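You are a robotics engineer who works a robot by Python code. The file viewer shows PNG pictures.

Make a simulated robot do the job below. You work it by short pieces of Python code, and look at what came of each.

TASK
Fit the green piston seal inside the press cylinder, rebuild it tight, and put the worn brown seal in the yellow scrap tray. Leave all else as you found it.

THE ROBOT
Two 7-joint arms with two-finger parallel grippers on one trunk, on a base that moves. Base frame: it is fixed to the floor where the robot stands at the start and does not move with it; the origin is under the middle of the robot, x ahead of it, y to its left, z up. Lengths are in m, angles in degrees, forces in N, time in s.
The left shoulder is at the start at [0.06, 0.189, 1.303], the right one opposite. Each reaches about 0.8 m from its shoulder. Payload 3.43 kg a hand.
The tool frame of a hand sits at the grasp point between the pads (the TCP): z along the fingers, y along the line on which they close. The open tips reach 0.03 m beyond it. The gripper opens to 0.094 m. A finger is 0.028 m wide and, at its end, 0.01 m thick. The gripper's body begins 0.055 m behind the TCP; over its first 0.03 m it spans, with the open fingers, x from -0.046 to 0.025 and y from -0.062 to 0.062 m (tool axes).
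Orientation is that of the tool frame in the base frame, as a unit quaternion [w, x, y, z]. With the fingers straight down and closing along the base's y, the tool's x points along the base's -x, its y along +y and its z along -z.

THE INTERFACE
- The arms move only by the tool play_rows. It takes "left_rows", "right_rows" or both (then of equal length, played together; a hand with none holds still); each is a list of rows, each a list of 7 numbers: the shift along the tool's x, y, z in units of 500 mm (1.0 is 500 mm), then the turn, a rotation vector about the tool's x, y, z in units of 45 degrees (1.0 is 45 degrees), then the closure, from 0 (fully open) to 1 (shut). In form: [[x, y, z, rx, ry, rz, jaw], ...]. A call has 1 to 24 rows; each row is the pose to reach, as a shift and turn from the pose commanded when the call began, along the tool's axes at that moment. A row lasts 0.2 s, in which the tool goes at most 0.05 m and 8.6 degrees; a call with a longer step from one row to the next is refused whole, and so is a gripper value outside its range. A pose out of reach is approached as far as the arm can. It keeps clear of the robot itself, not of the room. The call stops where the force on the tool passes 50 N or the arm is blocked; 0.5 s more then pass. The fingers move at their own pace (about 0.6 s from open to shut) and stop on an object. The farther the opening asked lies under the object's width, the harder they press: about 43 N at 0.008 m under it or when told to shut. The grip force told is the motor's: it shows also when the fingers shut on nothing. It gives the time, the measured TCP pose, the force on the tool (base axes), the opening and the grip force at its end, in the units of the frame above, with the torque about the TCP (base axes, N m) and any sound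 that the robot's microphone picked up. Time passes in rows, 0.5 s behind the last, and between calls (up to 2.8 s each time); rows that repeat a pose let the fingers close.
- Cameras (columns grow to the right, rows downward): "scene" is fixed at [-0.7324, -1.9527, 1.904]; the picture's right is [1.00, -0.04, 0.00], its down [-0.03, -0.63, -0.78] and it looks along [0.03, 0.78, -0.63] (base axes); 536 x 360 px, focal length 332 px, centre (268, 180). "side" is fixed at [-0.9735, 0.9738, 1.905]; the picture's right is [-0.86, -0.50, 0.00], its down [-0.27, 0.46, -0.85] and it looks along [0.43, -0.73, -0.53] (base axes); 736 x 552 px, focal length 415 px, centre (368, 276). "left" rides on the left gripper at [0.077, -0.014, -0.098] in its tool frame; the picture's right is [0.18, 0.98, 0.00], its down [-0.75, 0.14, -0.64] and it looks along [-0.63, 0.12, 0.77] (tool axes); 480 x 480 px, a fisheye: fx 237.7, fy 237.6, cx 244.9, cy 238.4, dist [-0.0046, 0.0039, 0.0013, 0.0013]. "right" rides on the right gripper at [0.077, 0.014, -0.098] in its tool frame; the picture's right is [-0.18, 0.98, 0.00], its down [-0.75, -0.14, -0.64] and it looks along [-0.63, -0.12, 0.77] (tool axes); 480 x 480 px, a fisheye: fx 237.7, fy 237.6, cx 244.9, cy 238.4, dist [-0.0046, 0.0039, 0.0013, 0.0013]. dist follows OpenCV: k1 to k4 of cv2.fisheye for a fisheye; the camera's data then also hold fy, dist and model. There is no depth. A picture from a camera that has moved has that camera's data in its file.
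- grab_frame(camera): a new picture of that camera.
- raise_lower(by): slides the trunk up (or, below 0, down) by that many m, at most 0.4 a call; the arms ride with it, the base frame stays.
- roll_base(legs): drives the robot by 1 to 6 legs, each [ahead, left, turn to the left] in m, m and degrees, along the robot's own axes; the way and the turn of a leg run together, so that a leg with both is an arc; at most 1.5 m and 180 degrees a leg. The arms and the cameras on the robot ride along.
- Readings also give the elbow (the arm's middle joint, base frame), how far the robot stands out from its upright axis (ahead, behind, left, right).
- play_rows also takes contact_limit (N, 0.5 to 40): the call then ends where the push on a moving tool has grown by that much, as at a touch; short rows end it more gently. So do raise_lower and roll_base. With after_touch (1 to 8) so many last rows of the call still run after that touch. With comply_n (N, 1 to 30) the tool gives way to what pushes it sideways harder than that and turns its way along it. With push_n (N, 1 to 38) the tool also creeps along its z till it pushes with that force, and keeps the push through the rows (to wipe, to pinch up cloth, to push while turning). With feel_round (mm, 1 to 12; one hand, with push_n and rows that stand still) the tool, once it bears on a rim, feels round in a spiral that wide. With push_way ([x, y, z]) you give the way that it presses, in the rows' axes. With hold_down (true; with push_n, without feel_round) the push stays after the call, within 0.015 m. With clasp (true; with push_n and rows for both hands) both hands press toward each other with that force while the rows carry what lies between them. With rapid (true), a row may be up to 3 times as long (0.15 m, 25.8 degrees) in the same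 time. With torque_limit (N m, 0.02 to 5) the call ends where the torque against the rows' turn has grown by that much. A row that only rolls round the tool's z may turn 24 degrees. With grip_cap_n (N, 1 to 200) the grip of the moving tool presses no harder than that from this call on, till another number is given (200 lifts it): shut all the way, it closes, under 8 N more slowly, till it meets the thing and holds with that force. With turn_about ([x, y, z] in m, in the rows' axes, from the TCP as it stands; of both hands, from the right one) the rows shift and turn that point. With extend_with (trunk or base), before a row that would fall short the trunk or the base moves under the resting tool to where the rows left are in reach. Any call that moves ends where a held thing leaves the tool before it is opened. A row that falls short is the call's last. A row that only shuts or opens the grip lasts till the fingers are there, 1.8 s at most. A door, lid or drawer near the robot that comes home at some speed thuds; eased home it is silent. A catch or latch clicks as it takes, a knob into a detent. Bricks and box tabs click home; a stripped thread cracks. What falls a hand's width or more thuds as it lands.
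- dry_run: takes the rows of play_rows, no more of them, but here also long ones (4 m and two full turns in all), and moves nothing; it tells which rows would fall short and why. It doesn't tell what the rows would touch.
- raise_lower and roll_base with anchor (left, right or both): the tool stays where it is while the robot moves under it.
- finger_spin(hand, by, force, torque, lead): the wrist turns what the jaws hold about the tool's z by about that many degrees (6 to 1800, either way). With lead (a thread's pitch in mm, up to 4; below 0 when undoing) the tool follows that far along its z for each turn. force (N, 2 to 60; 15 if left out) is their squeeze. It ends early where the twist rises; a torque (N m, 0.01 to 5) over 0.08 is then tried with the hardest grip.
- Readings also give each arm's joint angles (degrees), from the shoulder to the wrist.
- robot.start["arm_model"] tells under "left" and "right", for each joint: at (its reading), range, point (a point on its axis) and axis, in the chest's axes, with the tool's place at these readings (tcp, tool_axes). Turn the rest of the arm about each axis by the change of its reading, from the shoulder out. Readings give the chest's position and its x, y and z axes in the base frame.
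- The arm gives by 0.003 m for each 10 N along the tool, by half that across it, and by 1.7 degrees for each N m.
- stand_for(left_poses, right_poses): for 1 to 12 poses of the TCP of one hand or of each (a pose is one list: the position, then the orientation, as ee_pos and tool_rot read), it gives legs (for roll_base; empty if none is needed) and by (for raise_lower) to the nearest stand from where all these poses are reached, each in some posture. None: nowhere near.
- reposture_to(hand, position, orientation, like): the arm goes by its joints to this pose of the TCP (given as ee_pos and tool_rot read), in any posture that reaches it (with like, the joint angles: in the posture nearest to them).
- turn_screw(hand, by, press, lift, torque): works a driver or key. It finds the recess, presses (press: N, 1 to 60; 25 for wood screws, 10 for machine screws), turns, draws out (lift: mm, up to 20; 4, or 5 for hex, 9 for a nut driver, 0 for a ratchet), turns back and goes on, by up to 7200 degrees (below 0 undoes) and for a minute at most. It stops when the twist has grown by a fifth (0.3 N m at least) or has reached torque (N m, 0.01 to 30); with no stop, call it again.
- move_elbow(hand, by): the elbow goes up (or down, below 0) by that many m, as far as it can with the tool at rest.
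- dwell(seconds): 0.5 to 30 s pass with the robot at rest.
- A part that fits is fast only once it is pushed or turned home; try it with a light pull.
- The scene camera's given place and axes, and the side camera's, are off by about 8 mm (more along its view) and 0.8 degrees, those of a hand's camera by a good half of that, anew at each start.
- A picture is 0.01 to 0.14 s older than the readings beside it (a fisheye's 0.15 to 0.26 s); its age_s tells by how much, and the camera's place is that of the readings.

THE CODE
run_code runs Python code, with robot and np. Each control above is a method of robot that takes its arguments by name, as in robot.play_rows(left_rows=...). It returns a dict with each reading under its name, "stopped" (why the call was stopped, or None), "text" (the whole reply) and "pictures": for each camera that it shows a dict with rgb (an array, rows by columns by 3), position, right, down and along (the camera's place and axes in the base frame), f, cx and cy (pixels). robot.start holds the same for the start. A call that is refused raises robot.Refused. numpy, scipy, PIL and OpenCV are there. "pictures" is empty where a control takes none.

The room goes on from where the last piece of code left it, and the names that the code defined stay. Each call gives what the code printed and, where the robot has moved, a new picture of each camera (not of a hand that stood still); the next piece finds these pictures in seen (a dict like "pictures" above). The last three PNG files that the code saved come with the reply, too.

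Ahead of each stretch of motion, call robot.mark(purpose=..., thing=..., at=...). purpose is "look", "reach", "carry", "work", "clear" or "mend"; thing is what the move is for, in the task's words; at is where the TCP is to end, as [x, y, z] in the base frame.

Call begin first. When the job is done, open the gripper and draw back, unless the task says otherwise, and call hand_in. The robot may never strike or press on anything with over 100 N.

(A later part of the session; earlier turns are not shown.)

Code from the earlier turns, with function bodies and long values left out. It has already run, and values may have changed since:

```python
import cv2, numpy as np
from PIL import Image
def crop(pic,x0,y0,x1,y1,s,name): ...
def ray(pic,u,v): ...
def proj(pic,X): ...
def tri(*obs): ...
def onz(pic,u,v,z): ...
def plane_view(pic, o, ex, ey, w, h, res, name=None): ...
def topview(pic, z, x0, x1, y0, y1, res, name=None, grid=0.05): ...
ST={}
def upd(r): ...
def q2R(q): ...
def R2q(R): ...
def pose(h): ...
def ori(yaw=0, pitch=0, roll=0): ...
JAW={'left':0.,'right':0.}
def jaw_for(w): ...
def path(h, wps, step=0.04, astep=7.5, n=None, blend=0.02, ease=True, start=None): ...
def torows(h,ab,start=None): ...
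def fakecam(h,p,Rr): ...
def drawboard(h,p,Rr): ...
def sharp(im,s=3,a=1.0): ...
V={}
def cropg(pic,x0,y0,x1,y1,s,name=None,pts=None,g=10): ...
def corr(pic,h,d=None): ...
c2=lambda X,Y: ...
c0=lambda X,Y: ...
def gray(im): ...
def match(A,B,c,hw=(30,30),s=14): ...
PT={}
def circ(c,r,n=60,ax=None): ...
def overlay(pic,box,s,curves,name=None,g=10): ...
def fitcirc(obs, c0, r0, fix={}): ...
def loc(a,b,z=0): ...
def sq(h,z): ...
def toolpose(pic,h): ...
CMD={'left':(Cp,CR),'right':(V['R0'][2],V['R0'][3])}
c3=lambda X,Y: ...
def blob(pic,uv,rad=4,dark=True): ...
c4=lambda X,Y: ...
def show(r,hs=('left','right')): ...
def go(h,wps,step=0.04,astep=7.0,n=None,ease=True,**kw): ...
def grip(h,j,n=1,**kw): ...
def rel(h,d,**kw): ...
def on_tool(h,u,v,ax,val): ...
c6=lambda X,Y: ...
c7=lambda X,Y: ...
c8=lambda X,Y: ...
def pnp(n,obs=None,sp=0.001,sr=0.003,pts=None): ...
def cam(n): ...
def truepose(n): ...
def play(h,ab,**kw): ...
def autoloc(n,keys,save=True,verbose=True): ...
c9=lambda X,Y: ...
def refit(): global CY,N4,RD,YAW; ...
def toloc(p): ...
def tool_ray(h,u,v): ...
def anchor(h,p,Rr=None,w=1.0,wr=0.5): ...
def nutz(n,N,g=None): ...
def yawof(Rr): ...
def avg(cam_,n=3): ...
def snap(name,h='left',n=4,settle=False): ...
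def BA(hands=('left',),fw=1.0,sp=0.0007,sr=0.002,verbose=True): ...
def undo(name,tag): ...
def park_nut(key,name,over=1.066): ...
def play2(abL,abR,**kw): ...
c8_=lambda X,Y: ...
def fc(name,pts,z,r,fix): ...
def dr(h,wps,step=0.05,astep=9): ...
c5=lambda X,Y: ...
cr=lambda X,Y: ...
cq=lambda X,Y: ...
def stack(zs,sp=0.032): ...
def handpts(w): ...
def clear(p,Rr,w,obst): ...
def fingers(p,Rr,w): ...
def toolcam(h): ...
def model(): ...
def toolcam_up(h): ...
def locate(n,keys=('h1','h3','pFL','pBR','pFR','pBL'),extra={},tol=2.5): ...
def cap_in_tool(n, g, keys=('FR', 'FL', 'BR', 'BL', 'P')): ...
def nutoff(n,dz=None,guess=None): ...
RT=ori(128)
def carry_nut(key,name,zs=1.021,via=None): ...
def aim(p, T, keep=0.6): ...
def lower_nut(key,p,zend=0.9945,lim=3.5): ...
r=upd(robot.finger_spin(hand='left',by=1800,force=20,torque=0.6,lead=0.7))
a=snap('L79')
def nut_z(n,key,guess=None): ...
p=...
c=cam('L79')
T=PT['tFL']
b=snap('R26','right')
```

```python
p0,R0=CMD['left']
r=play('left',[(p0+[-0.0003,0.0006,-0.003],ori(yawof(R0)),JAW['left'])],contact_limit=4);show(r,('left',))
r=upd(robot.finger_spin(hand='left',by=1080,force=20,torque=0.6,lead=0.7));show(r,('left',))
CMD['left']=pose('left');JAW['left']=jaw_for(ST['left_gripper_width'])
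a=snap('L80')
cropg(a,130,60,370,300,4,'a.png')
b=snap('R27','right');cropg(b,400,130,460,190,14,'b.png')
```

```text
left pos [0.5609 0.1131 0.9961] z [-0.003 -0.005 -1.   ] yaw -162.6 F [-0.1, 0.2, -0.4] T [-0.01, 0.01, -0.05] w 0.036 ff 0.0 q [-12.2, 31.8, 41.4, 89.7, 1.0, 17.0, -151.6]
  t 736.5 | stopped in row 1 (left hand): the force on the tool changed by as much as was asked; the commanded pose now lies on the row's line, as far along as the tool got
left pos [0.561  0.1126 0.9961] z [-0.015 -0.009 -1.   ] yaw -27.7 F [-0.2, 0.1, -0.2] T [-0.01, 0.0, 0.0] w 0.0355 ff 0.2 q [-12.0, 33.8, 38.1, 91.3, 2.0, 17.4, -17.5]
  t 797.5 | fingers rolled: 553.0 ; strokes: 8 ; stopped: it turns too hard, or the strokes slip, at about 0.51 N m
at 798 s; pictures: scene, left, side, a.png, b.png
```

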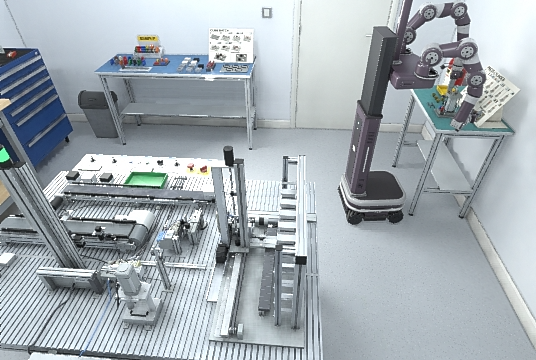

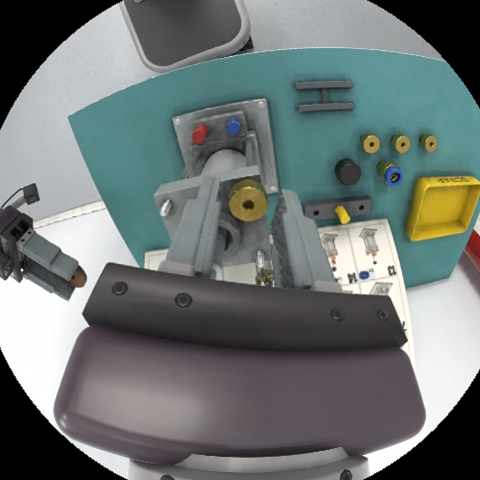

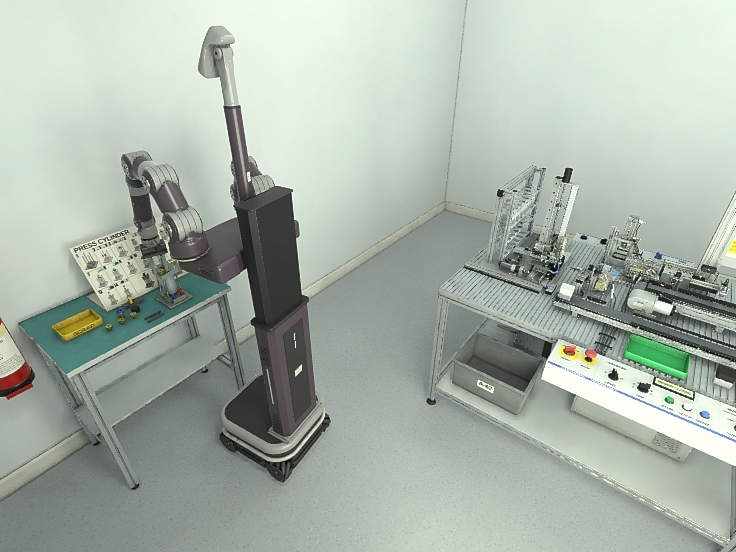

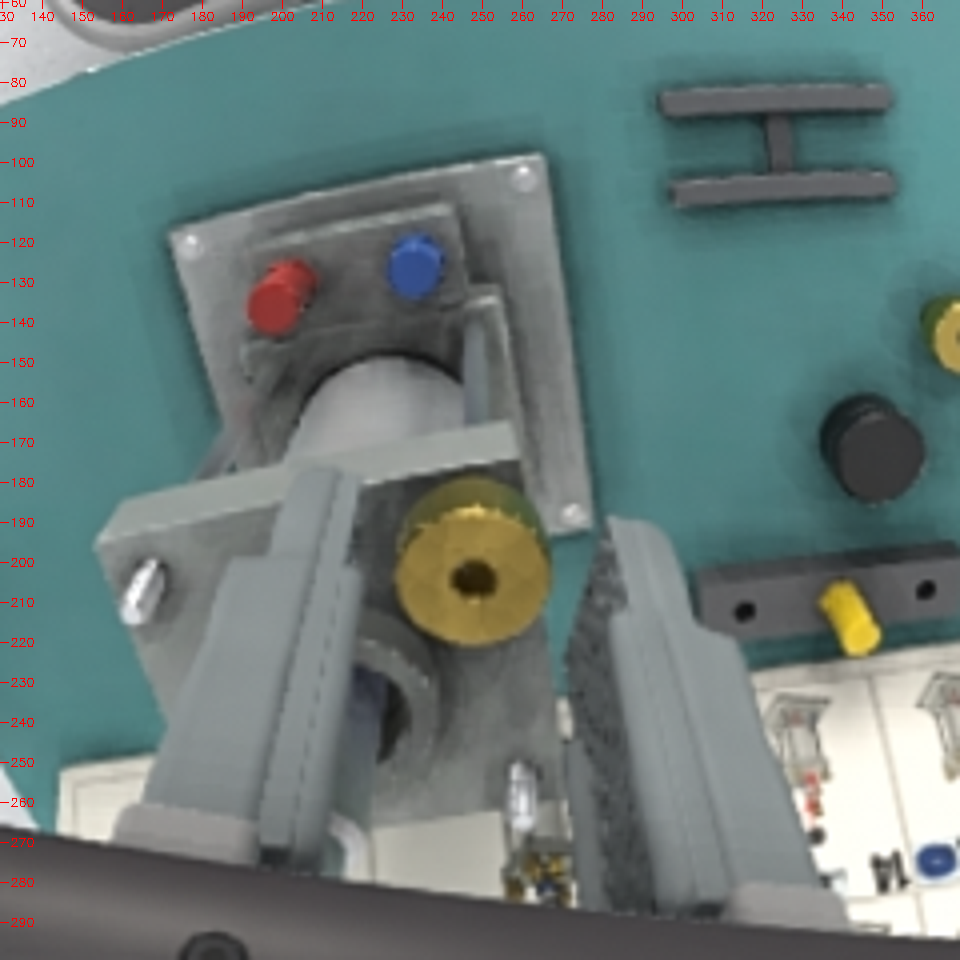

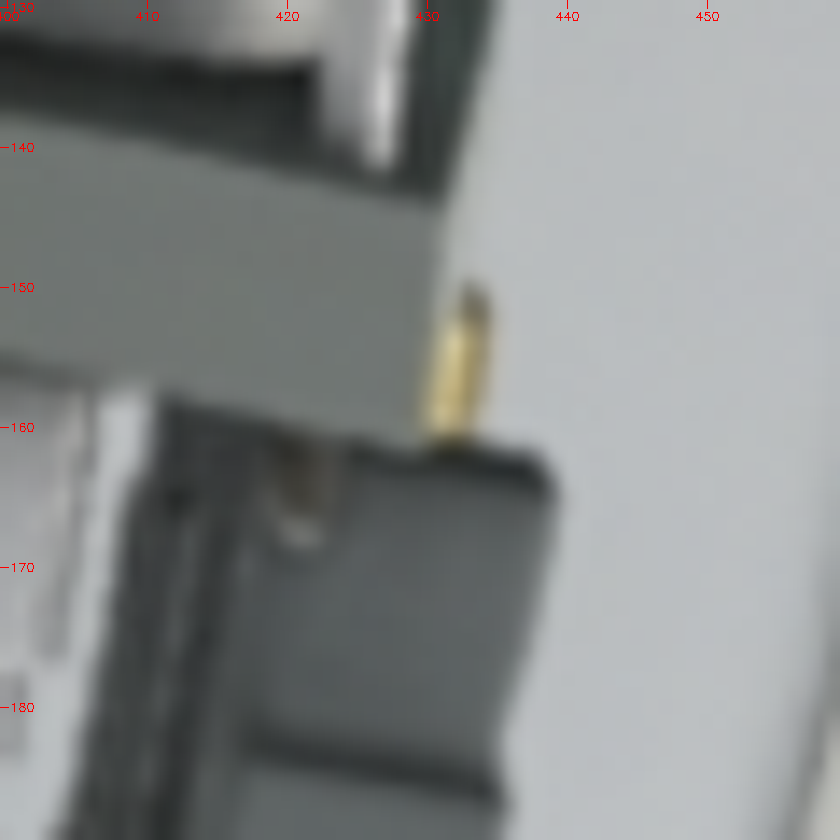

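```python
ims=[cropg(V[k][1],355,110,445,180,10) for k in('R26','R27')]
Image.fromarray(np.vstack(ims)).save('b.png')
p,Rr=locate('L80',keys=('h1','h3','pBR','pFR','pBL'),extra={k:blob(V['L80'][1],g,4,dark=False) for k,g in dict(bR=(177.5,120.7),bL=(260.5,104),bBL=(272,188)).items()})
nut_z('L80','FL')
c=cam('L80');c['rgb']=V['L80'][1]['rgb'];T=PT['tFL']
overlay(c,(140,150,300,280),6,[circ(np.r_[T[:2],0.969],0.012,60)]+[circ(np.r_[PT[k][:2],z],0.003,30) for z in(0.948,0.9615) for k in('tBL','tFR')]+[circ(loc(0,0,0.9597),0.017,80)]+[np.array([loc(a_*0.039,b_*0.039,z) for a_,b_ in[(-1,-1),(-1,1),(1,1),(1,-1),(-1,-1)]]) for z in(0.948,0.9285)],'a.png');
```

```text
L80 true [0.5622 0.1127 0.9958] loc [-29.2  30.3] minus CMD mm [ 1.2  0.1 -0.3] rot [0.   0.1  0.19] res 0.56 ['bR', 'bBL', 'h1', 'h3', 'pBR', 'pFR', 'pBL']
L80 FL nut top z 0.9686 miss px 0.93 [248.2 204.5]
at 798 s; pictures: b.png, a.png
```

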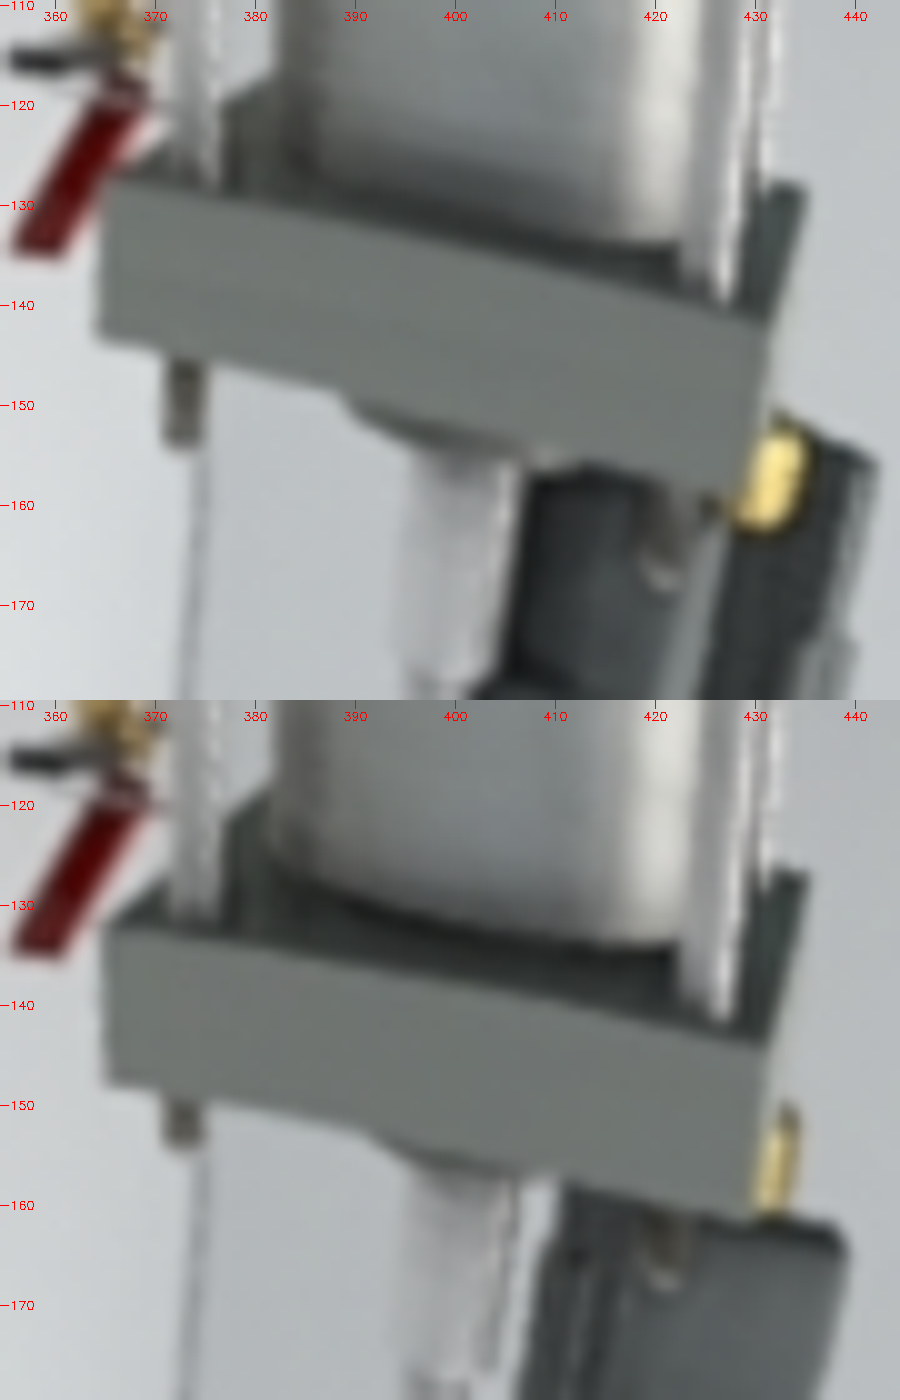

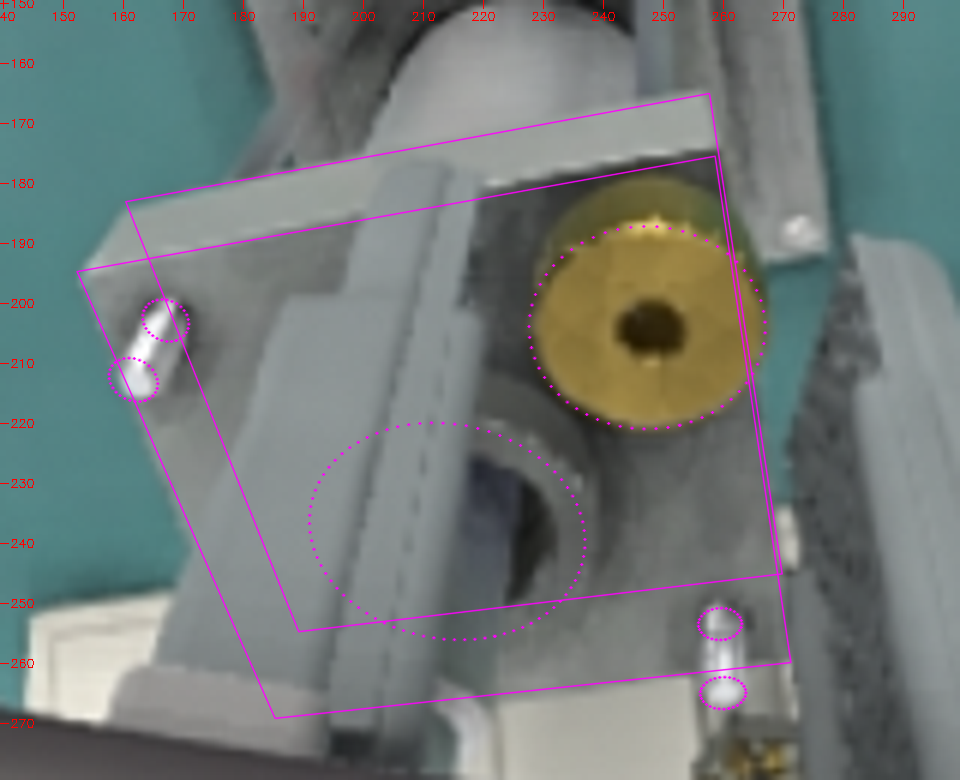

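```python
print(robot.start['arm_model']['left'] if False else [ (x.get('range') if isinstance(x,dict) else None) for x in (robot.start['arm_model']['left'].values() if isinstance(robot.start['arm_model']['left'],dict) else robot.start['arm_model']['left'])])
print(str(robot.start['arm_model']['left'])[:1500])
robot.mark(purpose='mend',thing='front left nut of the press cylinder',at=[0.5614,0.1125,0.995])
p0,R0=CMD['left'];y0=yawof(R0);q=p0+[-0.0008,-0.0002,-0.0012]
ab=[(q,ori(y0),jaw_for(0.030)),(q,ori(y0),1.0)]
r=play('left',ab,grip_cap_n=45);show(r,('left',))
ab=[(q+[0,0,0.0004*f],ori(y0+150*f),1.0) for f in (0.04,0.12,0.24,0.38,0.52,0.66,0.8,0.92,1.0)]
r=play('left',ab,torque_limit=0.9);show(r,('left',))
b=snap('R28','right',settle=True);a=snap('L81')
ims=[cropg(V[k][1],355,110,445,180,10) for k in('R26','R28')]
Image.fromarray(np.vstack(ims)).save('b.png')
```

```text
[None, None, None, None, None, None, None]
{'at': [14.05, 43.07, 19.71, 85.06, 0.02, 32.11, -14.07], 'range': [[-129.0, 129.0], [-18.0, 155.0], [-26.0, 95.0], [2.0, 147.0], [-164.0, 164.0], [-115.0, 55.0], [-172.0, 172.0]], 'point': [[0.0578, 0.1881, -0.0994], [0.0576, 0.1881, 0.0006], [0.1626, 0.2143, 0.1168], [0.3149, 0.2524, 0.1589], [0.3882, 0.2708, 0.1042], [0.4834, 0.2946, -0.0513], [0.4836, 0.2947, -0.1213]], 'axis': [[-0.0018, -0.0006, 1.0], [-0.2428, 0.9701, 0.0001], [-0.2428, 0.9701, 0.0001], [-0.2428, 0.9701, 0.0001], [-0.5179, -0.1297, 0.8456], [-0.243, 0.97, 0.0], [-0.0027, -0.0006, 1.0]], 'slides': [False, False, False, False, False, False, False], 'tcp': [0.4839, 0.2948, -0.2563], 'tool_axes': [[-1.0, 0.0001, -0.0027], [0.0001, 1.0, 0.0006], [0.0027, 0.0006, -1.0]]}
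left pos [0.5614 0.1122 0.9967] z [-0.    -0.002 -1.   ] yaw -27.4 F [0.3, 0.9, 1.4] T [-0.07, 0.01, 0.04] w 0.0227 ff 43.0 q [-12.3, 33.5, 38.5, 91.8, 0.3, 16.0, -15.6]
  t 798.2 | 
left pos [0.5604 0.1133 0.9962] z [ 0.002 -0.001 -1.   ] yaw 122.8 F [0.3, -1.9, 2.4] T [-0.01, 0.15, -0.02] w 0.0223 ff 43.2 q [-12.2, 33.3, 38.7, 91.8, 0.3, 15.9, 134.6]
  t 800.5 |
at 801 s; pictures: scene, left, side, b.png
```

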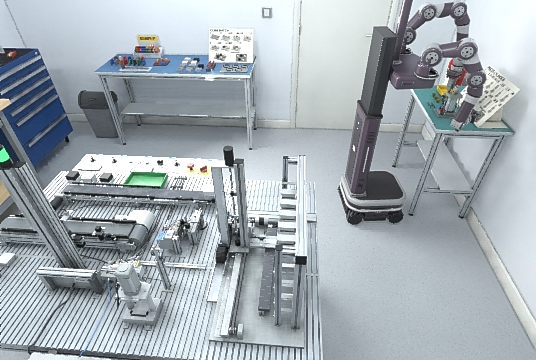

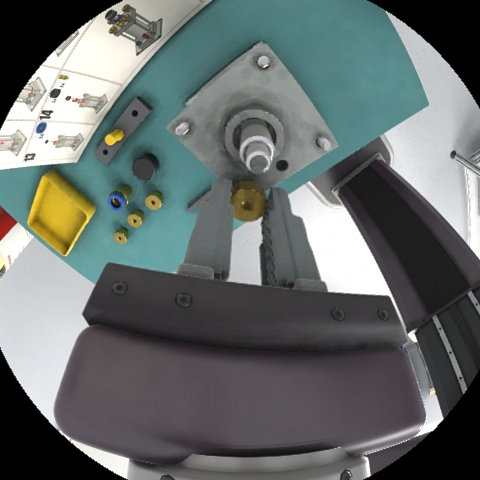

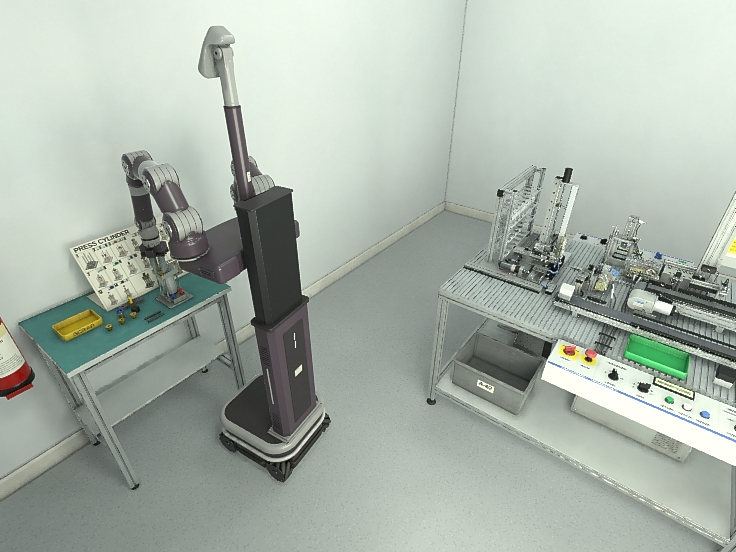

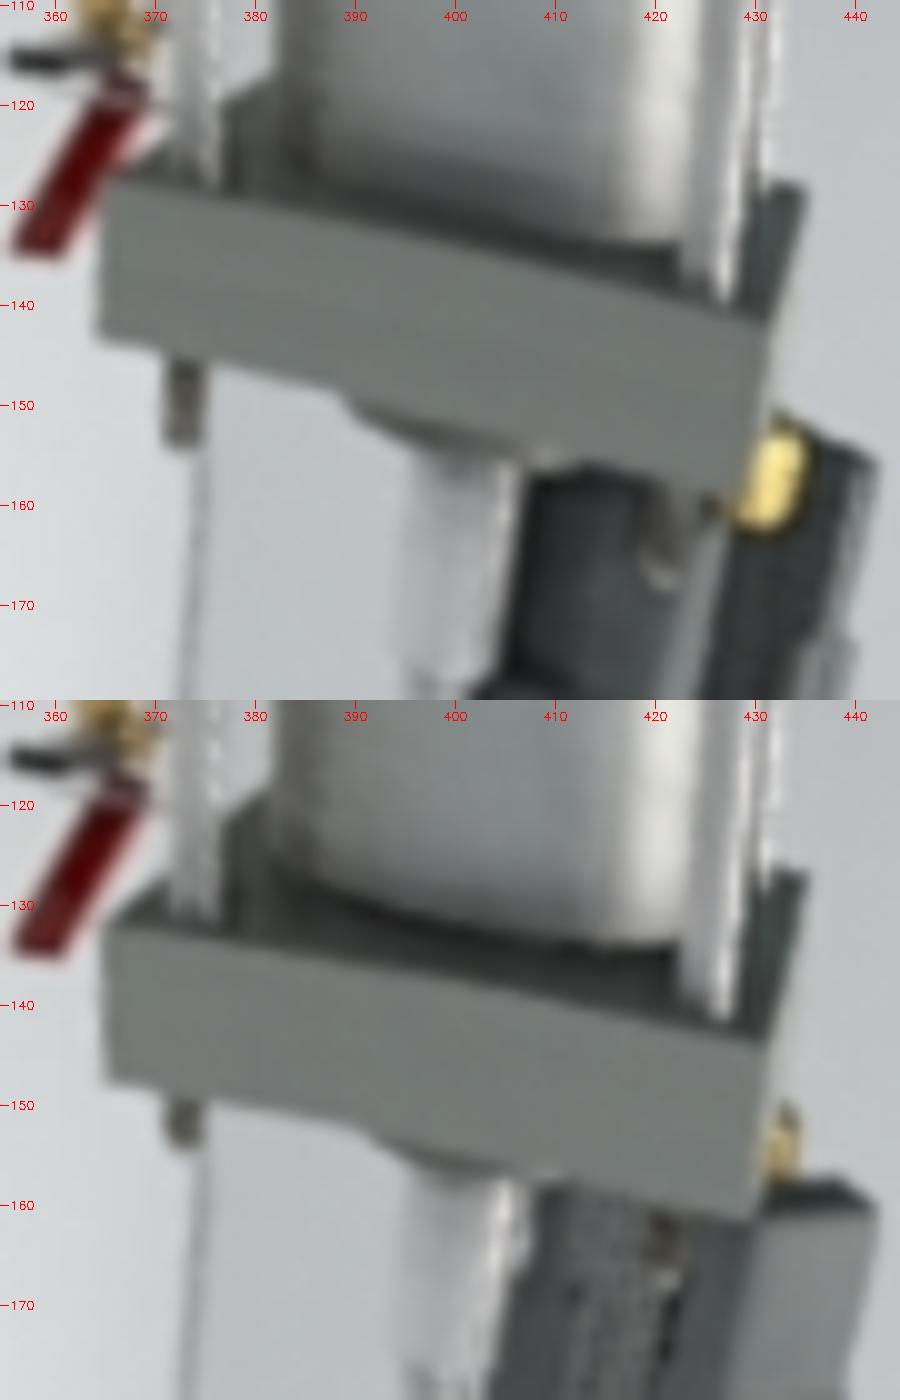

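```python
def edge(pic,u,v0,v1):
    g=pic['rgb'].astype(float).mean(2)[v0:v1,u-1:u+2].mean(1);d=np.abs(np.diff(g));i=int(d.argmax());lo,hi=max(0,i-2),min(len(d),i+3)
    return v0+0.5+(d[lo:hi]*np.arange(lo,hi)).sum()/d[lo:hi].sum()
def capgauge(k):
    pic=V[k][1];return np.round([edge(pic,368,139,153),edge(pic,381,141,156),edge(pic,433,122,133)],2)
for k in('R23','R25','R26','R27','R28'): print(k,capgauge(k))
def roll_rows(q,y0,y1,j,dz=0,mx=22):
    n=int(np.ceil(abs(y1-y0)/mx))+1
    v=np.ones(n);v[0]=0.5;v[-1]=0.5;t=np.cumsum(v)/v.sum()
    return [(q+[0,0,dz*f],ori(y0+(y1-y0)*f),j) for f in t]
q,R0=CMD['left'];y0=yawof(R0);jo=jaw_for(0.031)
r=play('left',[(q,R0,jo)]+roll_rows(q,y0,y0-180,jo)+[(q,ori(y0-180),jo),(q,ori(y0-180),1.0)],grip_cap_n=25);show(r,('left',))
r=play('left',roll_rows(q,y0-180,y0,1.0,dz=0.0005),torque_limit=0.5);show(r,('left',))
b=snap('R29','right',settle=True);a=snap('L82')
print(capgauge('R29'))
ims=[cropg(V[k][1],355,110,445,180,10) for k in('R26','R29')]
Image.fromarray(np.vstack(ims)).save('b.png')
```

```text
R23 [144.36 147.19 127.71]
R25 [144.37 147.29 127.71]
R26 [144.29 147.18 127.74]
R27 [148.43 150.69 126.47]
R28 [148.3  150.61 126.47]
left pos [0.5607 0.1125 0.9956] z [ 0.004 -0.005 -1.   ] yaw -57.5 F [0.6, -1.4, 0.5] T [-0.11, 0.11, -0.01] w 0.0224 ff 25.1 q [-12.1, 33.1, 39.6, 91.3, 0.9, 15.7, -46.4]
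  t 804.4 | 
left pos [0.5607 0.1126 0.9961] z [ 0.001  0.002 -1.   ] yaw 122.9 F [-1.3, 0.8, -0.3] T [0.03, 0.0, -0.01] w 0.0224 ff 24.8 q [-12.3, 33.3, 39.2, 91.2, -0.1, 16.2, 135.2]
  t 806.7 | 
[148.44 150.66 126.5 ]
at 807 s; pictures: scene, right, side, b.png
```

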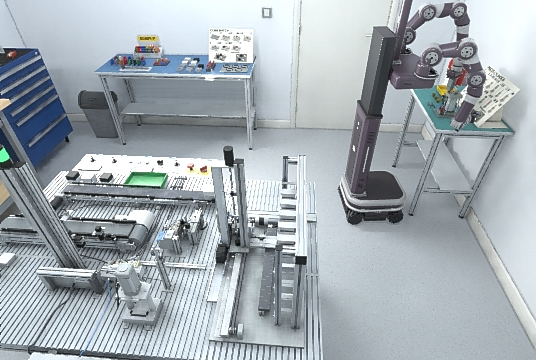

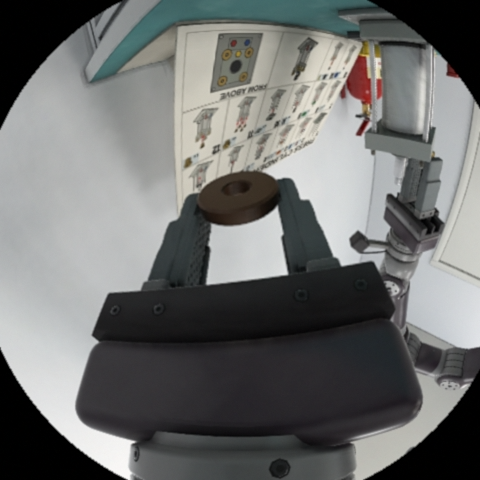

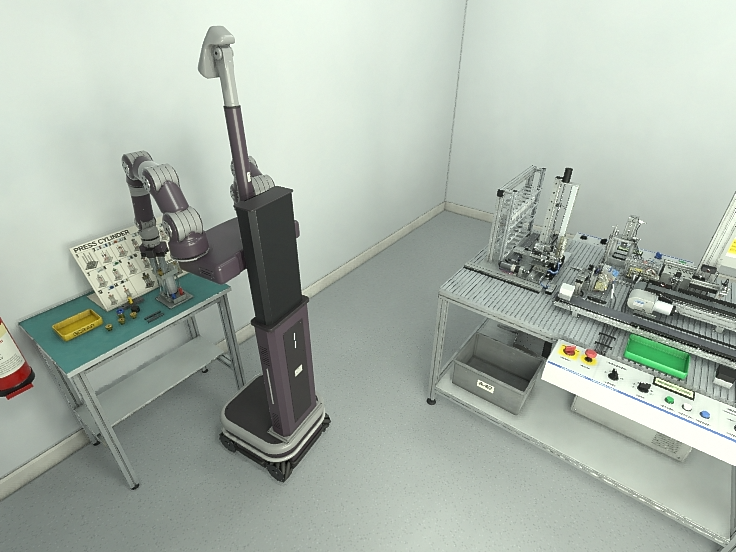

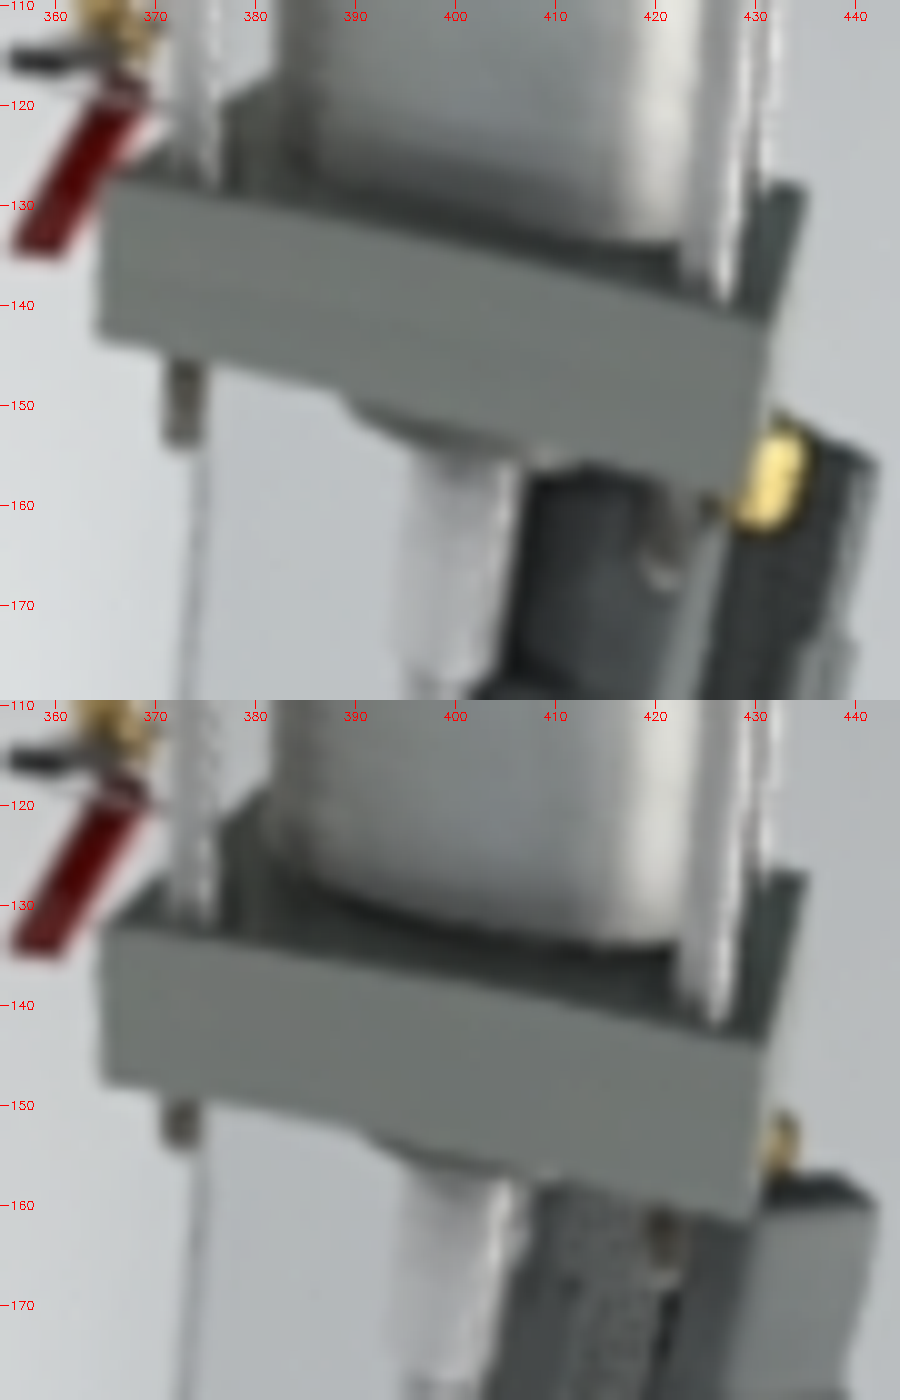

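```python
q,R0=CMD['left'];T=PT['tBR']
robot.mark(purpose='mend',thing='cap of the press cylinder',at=[T[0],T[1],0.980])
jo=jaw_for(0.033)
r=play('left',[(q,R0,jo)])
ab=path('left',[(q+[0,0,0.016],RT,jo),(loc(-0.015,0.015,1.016),RT,jo),(loc(0.024,-0.024,1.014),RT,jo),([T[0],T[1],1.004],RT,jaw_for(0.024)),([T[0],T[1],0.992],RT,jaw_for(0.016))],step=0.022,start=CMD['left'])
r=play('left',ab);show(r,('left',))
a=snap('L83',settle=True)
cropg(a,130,60,370,300,4,'a.png')
b=snap('R30','right');cropg(b,345,110,455,210,9,'b.png');print(capgauge('R30'))
```

```text
left pos [0.6131 0.0452 0.9923] z [ 0.001 -0.003 -1.   ] yaw 128.3 F [-0.3, 0.2, 1.1] T [0.05, 0.01, 0.0] w 0.0157 ff 0.1 q [-19.6, 44.2, 31.7, 77.1, 0.2, 26.9, 147.6]
  t 809.8 | 
[148.66 154.2  126.47]
at 810 s; pictures: scene, right, left, side, a.png, b.png
```

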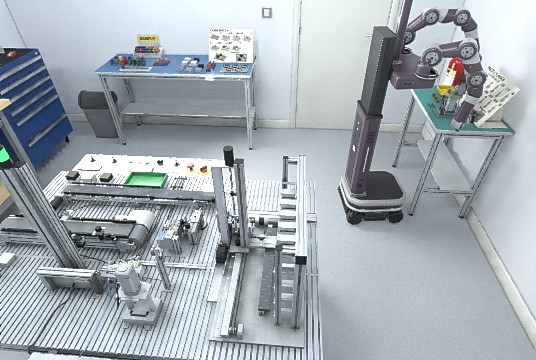

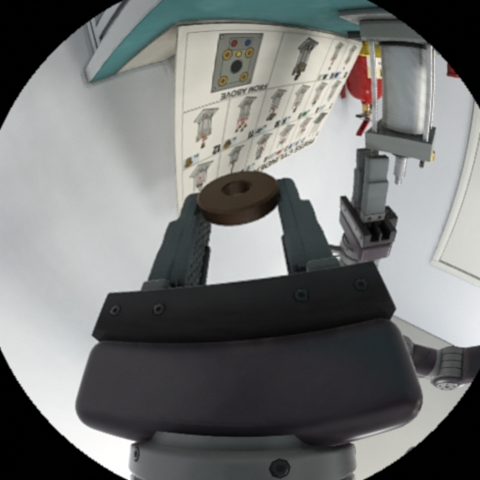

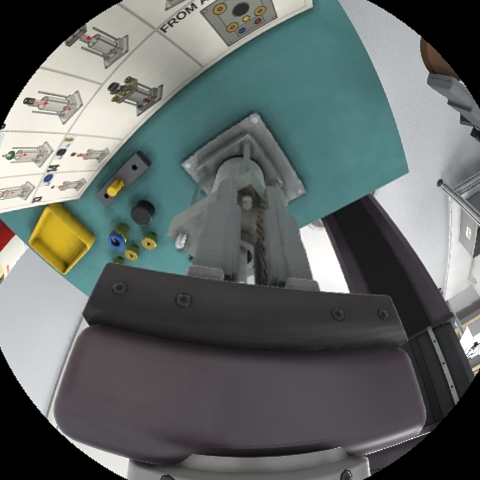

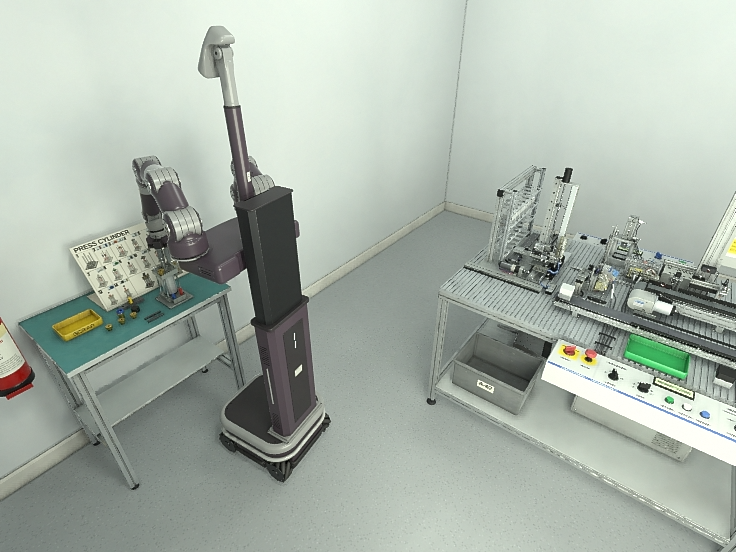

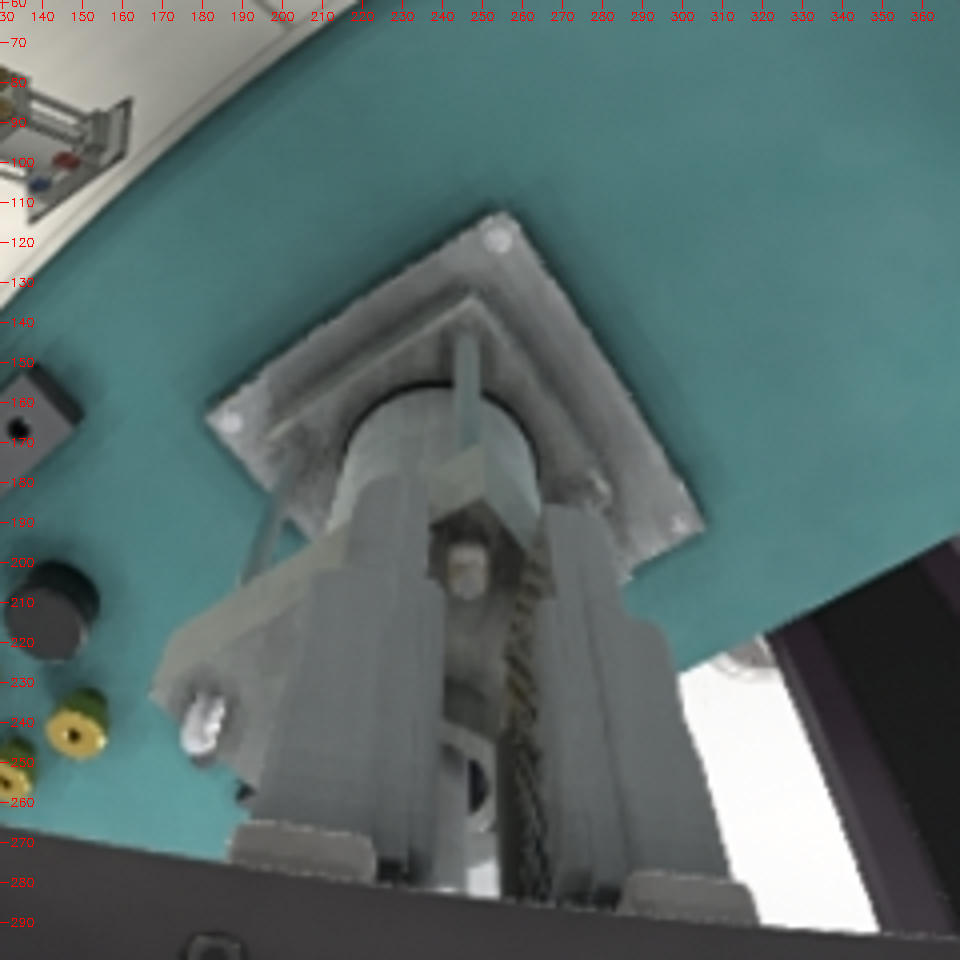

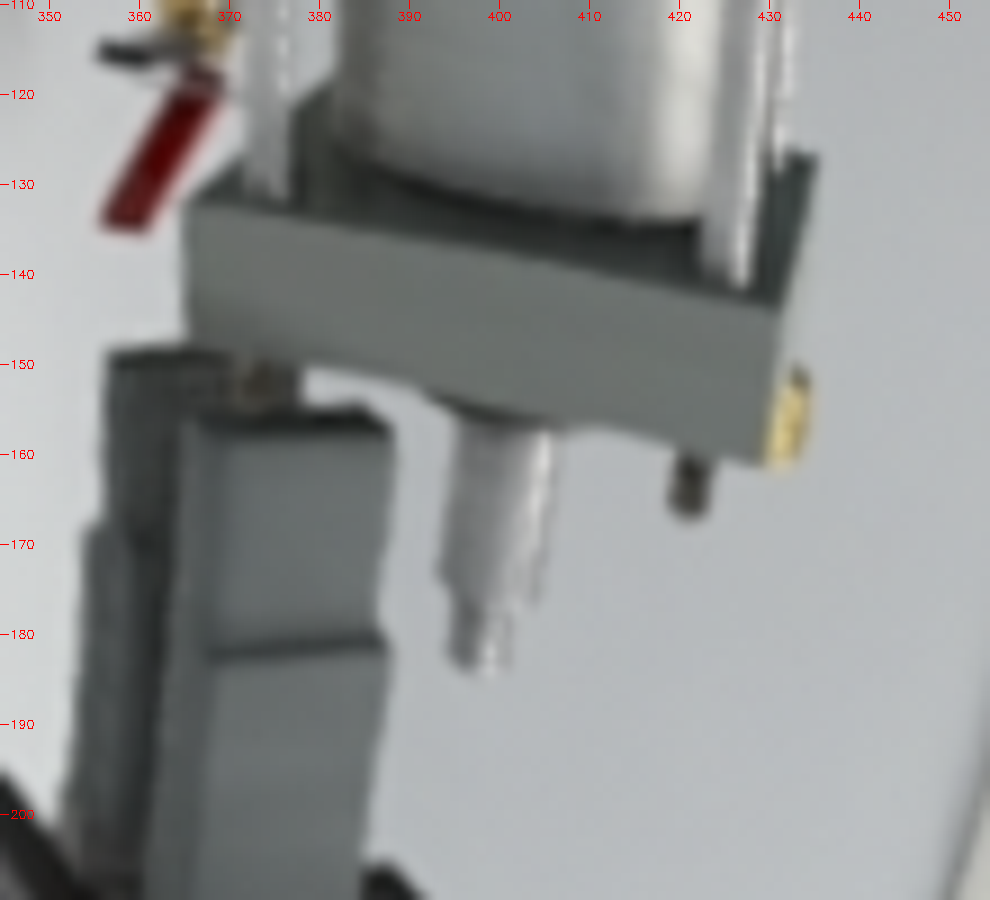

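```python
q,R0=CMD['left']
ab=[(q+[0,0,-0.002*i],R0,JAW['left']) for i in range(1,10)]
r=play('left',ab,contact_limit=18);show(r,('left',))
b=snap('R31','right');cropg(b,345,110,455,210,9,'b.png');print(capgauge('R31'))
print(CMD['left'][0])
```

```text
left pos [0.6147 0.0457 0.9798] z [ 0.001 -0.003 -1.   ] yaw 128.3 F [-0.7, 0.5, 13.2] T [0.15, 0.19, -0.01] w 0.0157 ff 0.0 q [-19.5, 46.5, 31.6, 75.5, 0.1, 26.4, 147.6]
  t 812.3 | 
[148.32 148.08 127.5 ]
[0.61343092 0.04547751 0.974     ]
at 812 s; pictures: scene, right, left, side, b.png
```

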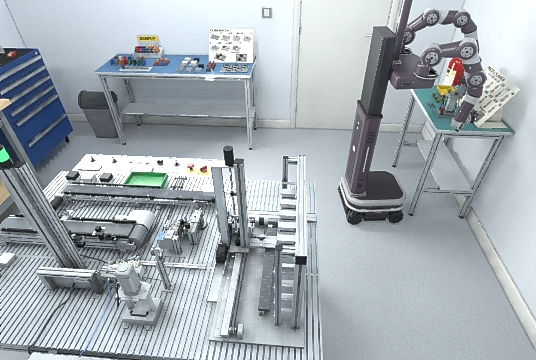

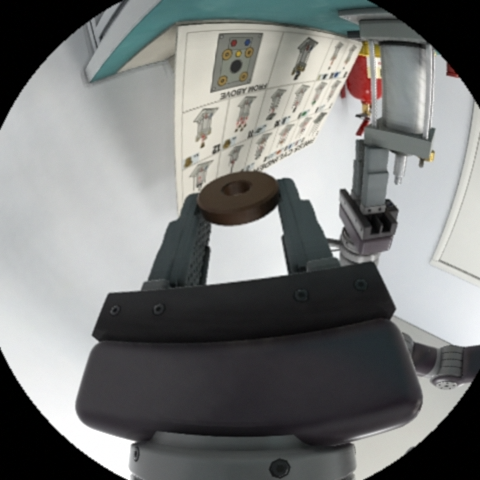

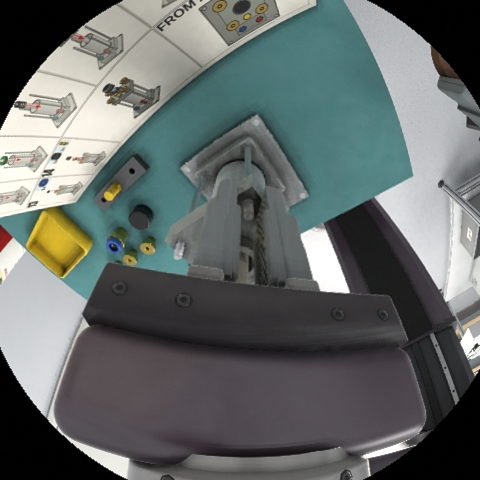

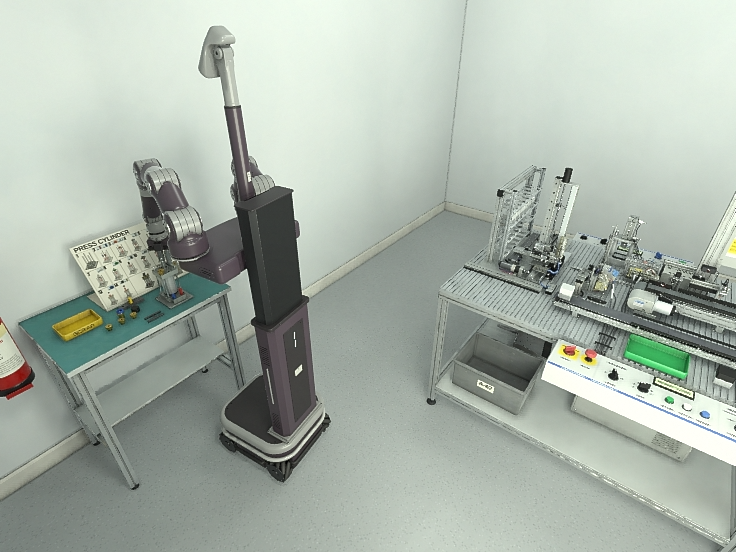

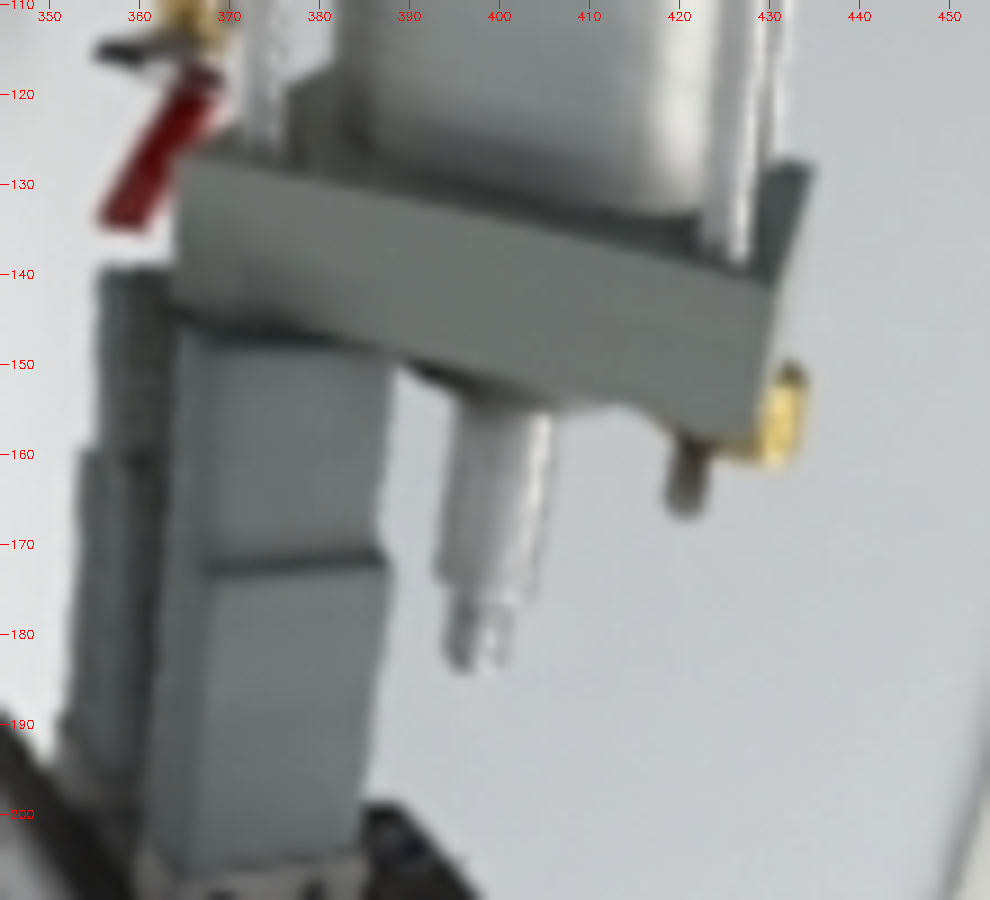

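```python
def to_nut(key,name,first=None):
    N=PT['p'+key];p0,R0=CMD['left'];y0=yawof(R0)
    while y0<-175: y0+=360
    robot.mark(purpose='reach',thing=name+' nut of the press cylinder',at=[N[0],N[1],0.844])
    j=jaw_for(0.034);mid=lambda f,z:np.r_[p0[:2]+f*(N[:2]-p0[:2]),z];yy=lambda f:ori(y0+f*(128-y0))
    wp=[(mid(0,1.015),yy(0),first or JAW['left']),(mid(0.03,1.052),yy(0.08),j),(mid(0.5,1.055),yy(0.45),j),(mid(0.93,1.0),yy(0.8),j),(mid(1,0.93),yy(1),j),(mid(1,0.862),yy(1),j)]
    return path('left',wp,step=0.042,astep=7.6,start=CMD['left'])
ab=to_nut('BR','back right')
print(len(ab),robot.dry_run(left_rows=torows('left',ab,CMD['left']))['text'])
r=play('left',ab);show(r,('left',))
a=snap('L84',settle=True);b=snap('R32','right');print(capgauge('R32'))
p,Rr=locate('L84',keys=('pBR','pFR','pBL','h1','h3'))
nutoff('L84',p[2]-0.8192)
cropg(a,130,60,370,300,4,'a.png');cropg(b,345,110,455,210,9,'b.png');
```

```text
12 every row is in reach
left pos [0.5989 0.2662 0.8632] z [ 0.  0. -1.] yaw 128.3 F [0.0, -0.6, 0.0] T [-0.01, -0.02, 0.0] w 0.0343 ff 0.1 q [11.1, 62.3, 35.6, 67.2, 0.3, 14.8, 116.8]
  t 815.1 | 
[144.3  147.25 127.77]
L84 true [0.601  0.265  0.8624] loc [ -9.8 186.3] minus CMD mm [1.3 1.1 0.4] rot [ 0.03 -0.44  0.45] res 0.29 ['pBR', 'pBL', 'h3']
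L84 hole px [250.1 192.9] tool mm [ 0.1   1.92 43.17]
at 816 s; pictures: scene, right, left, side, a.png, b.png
```

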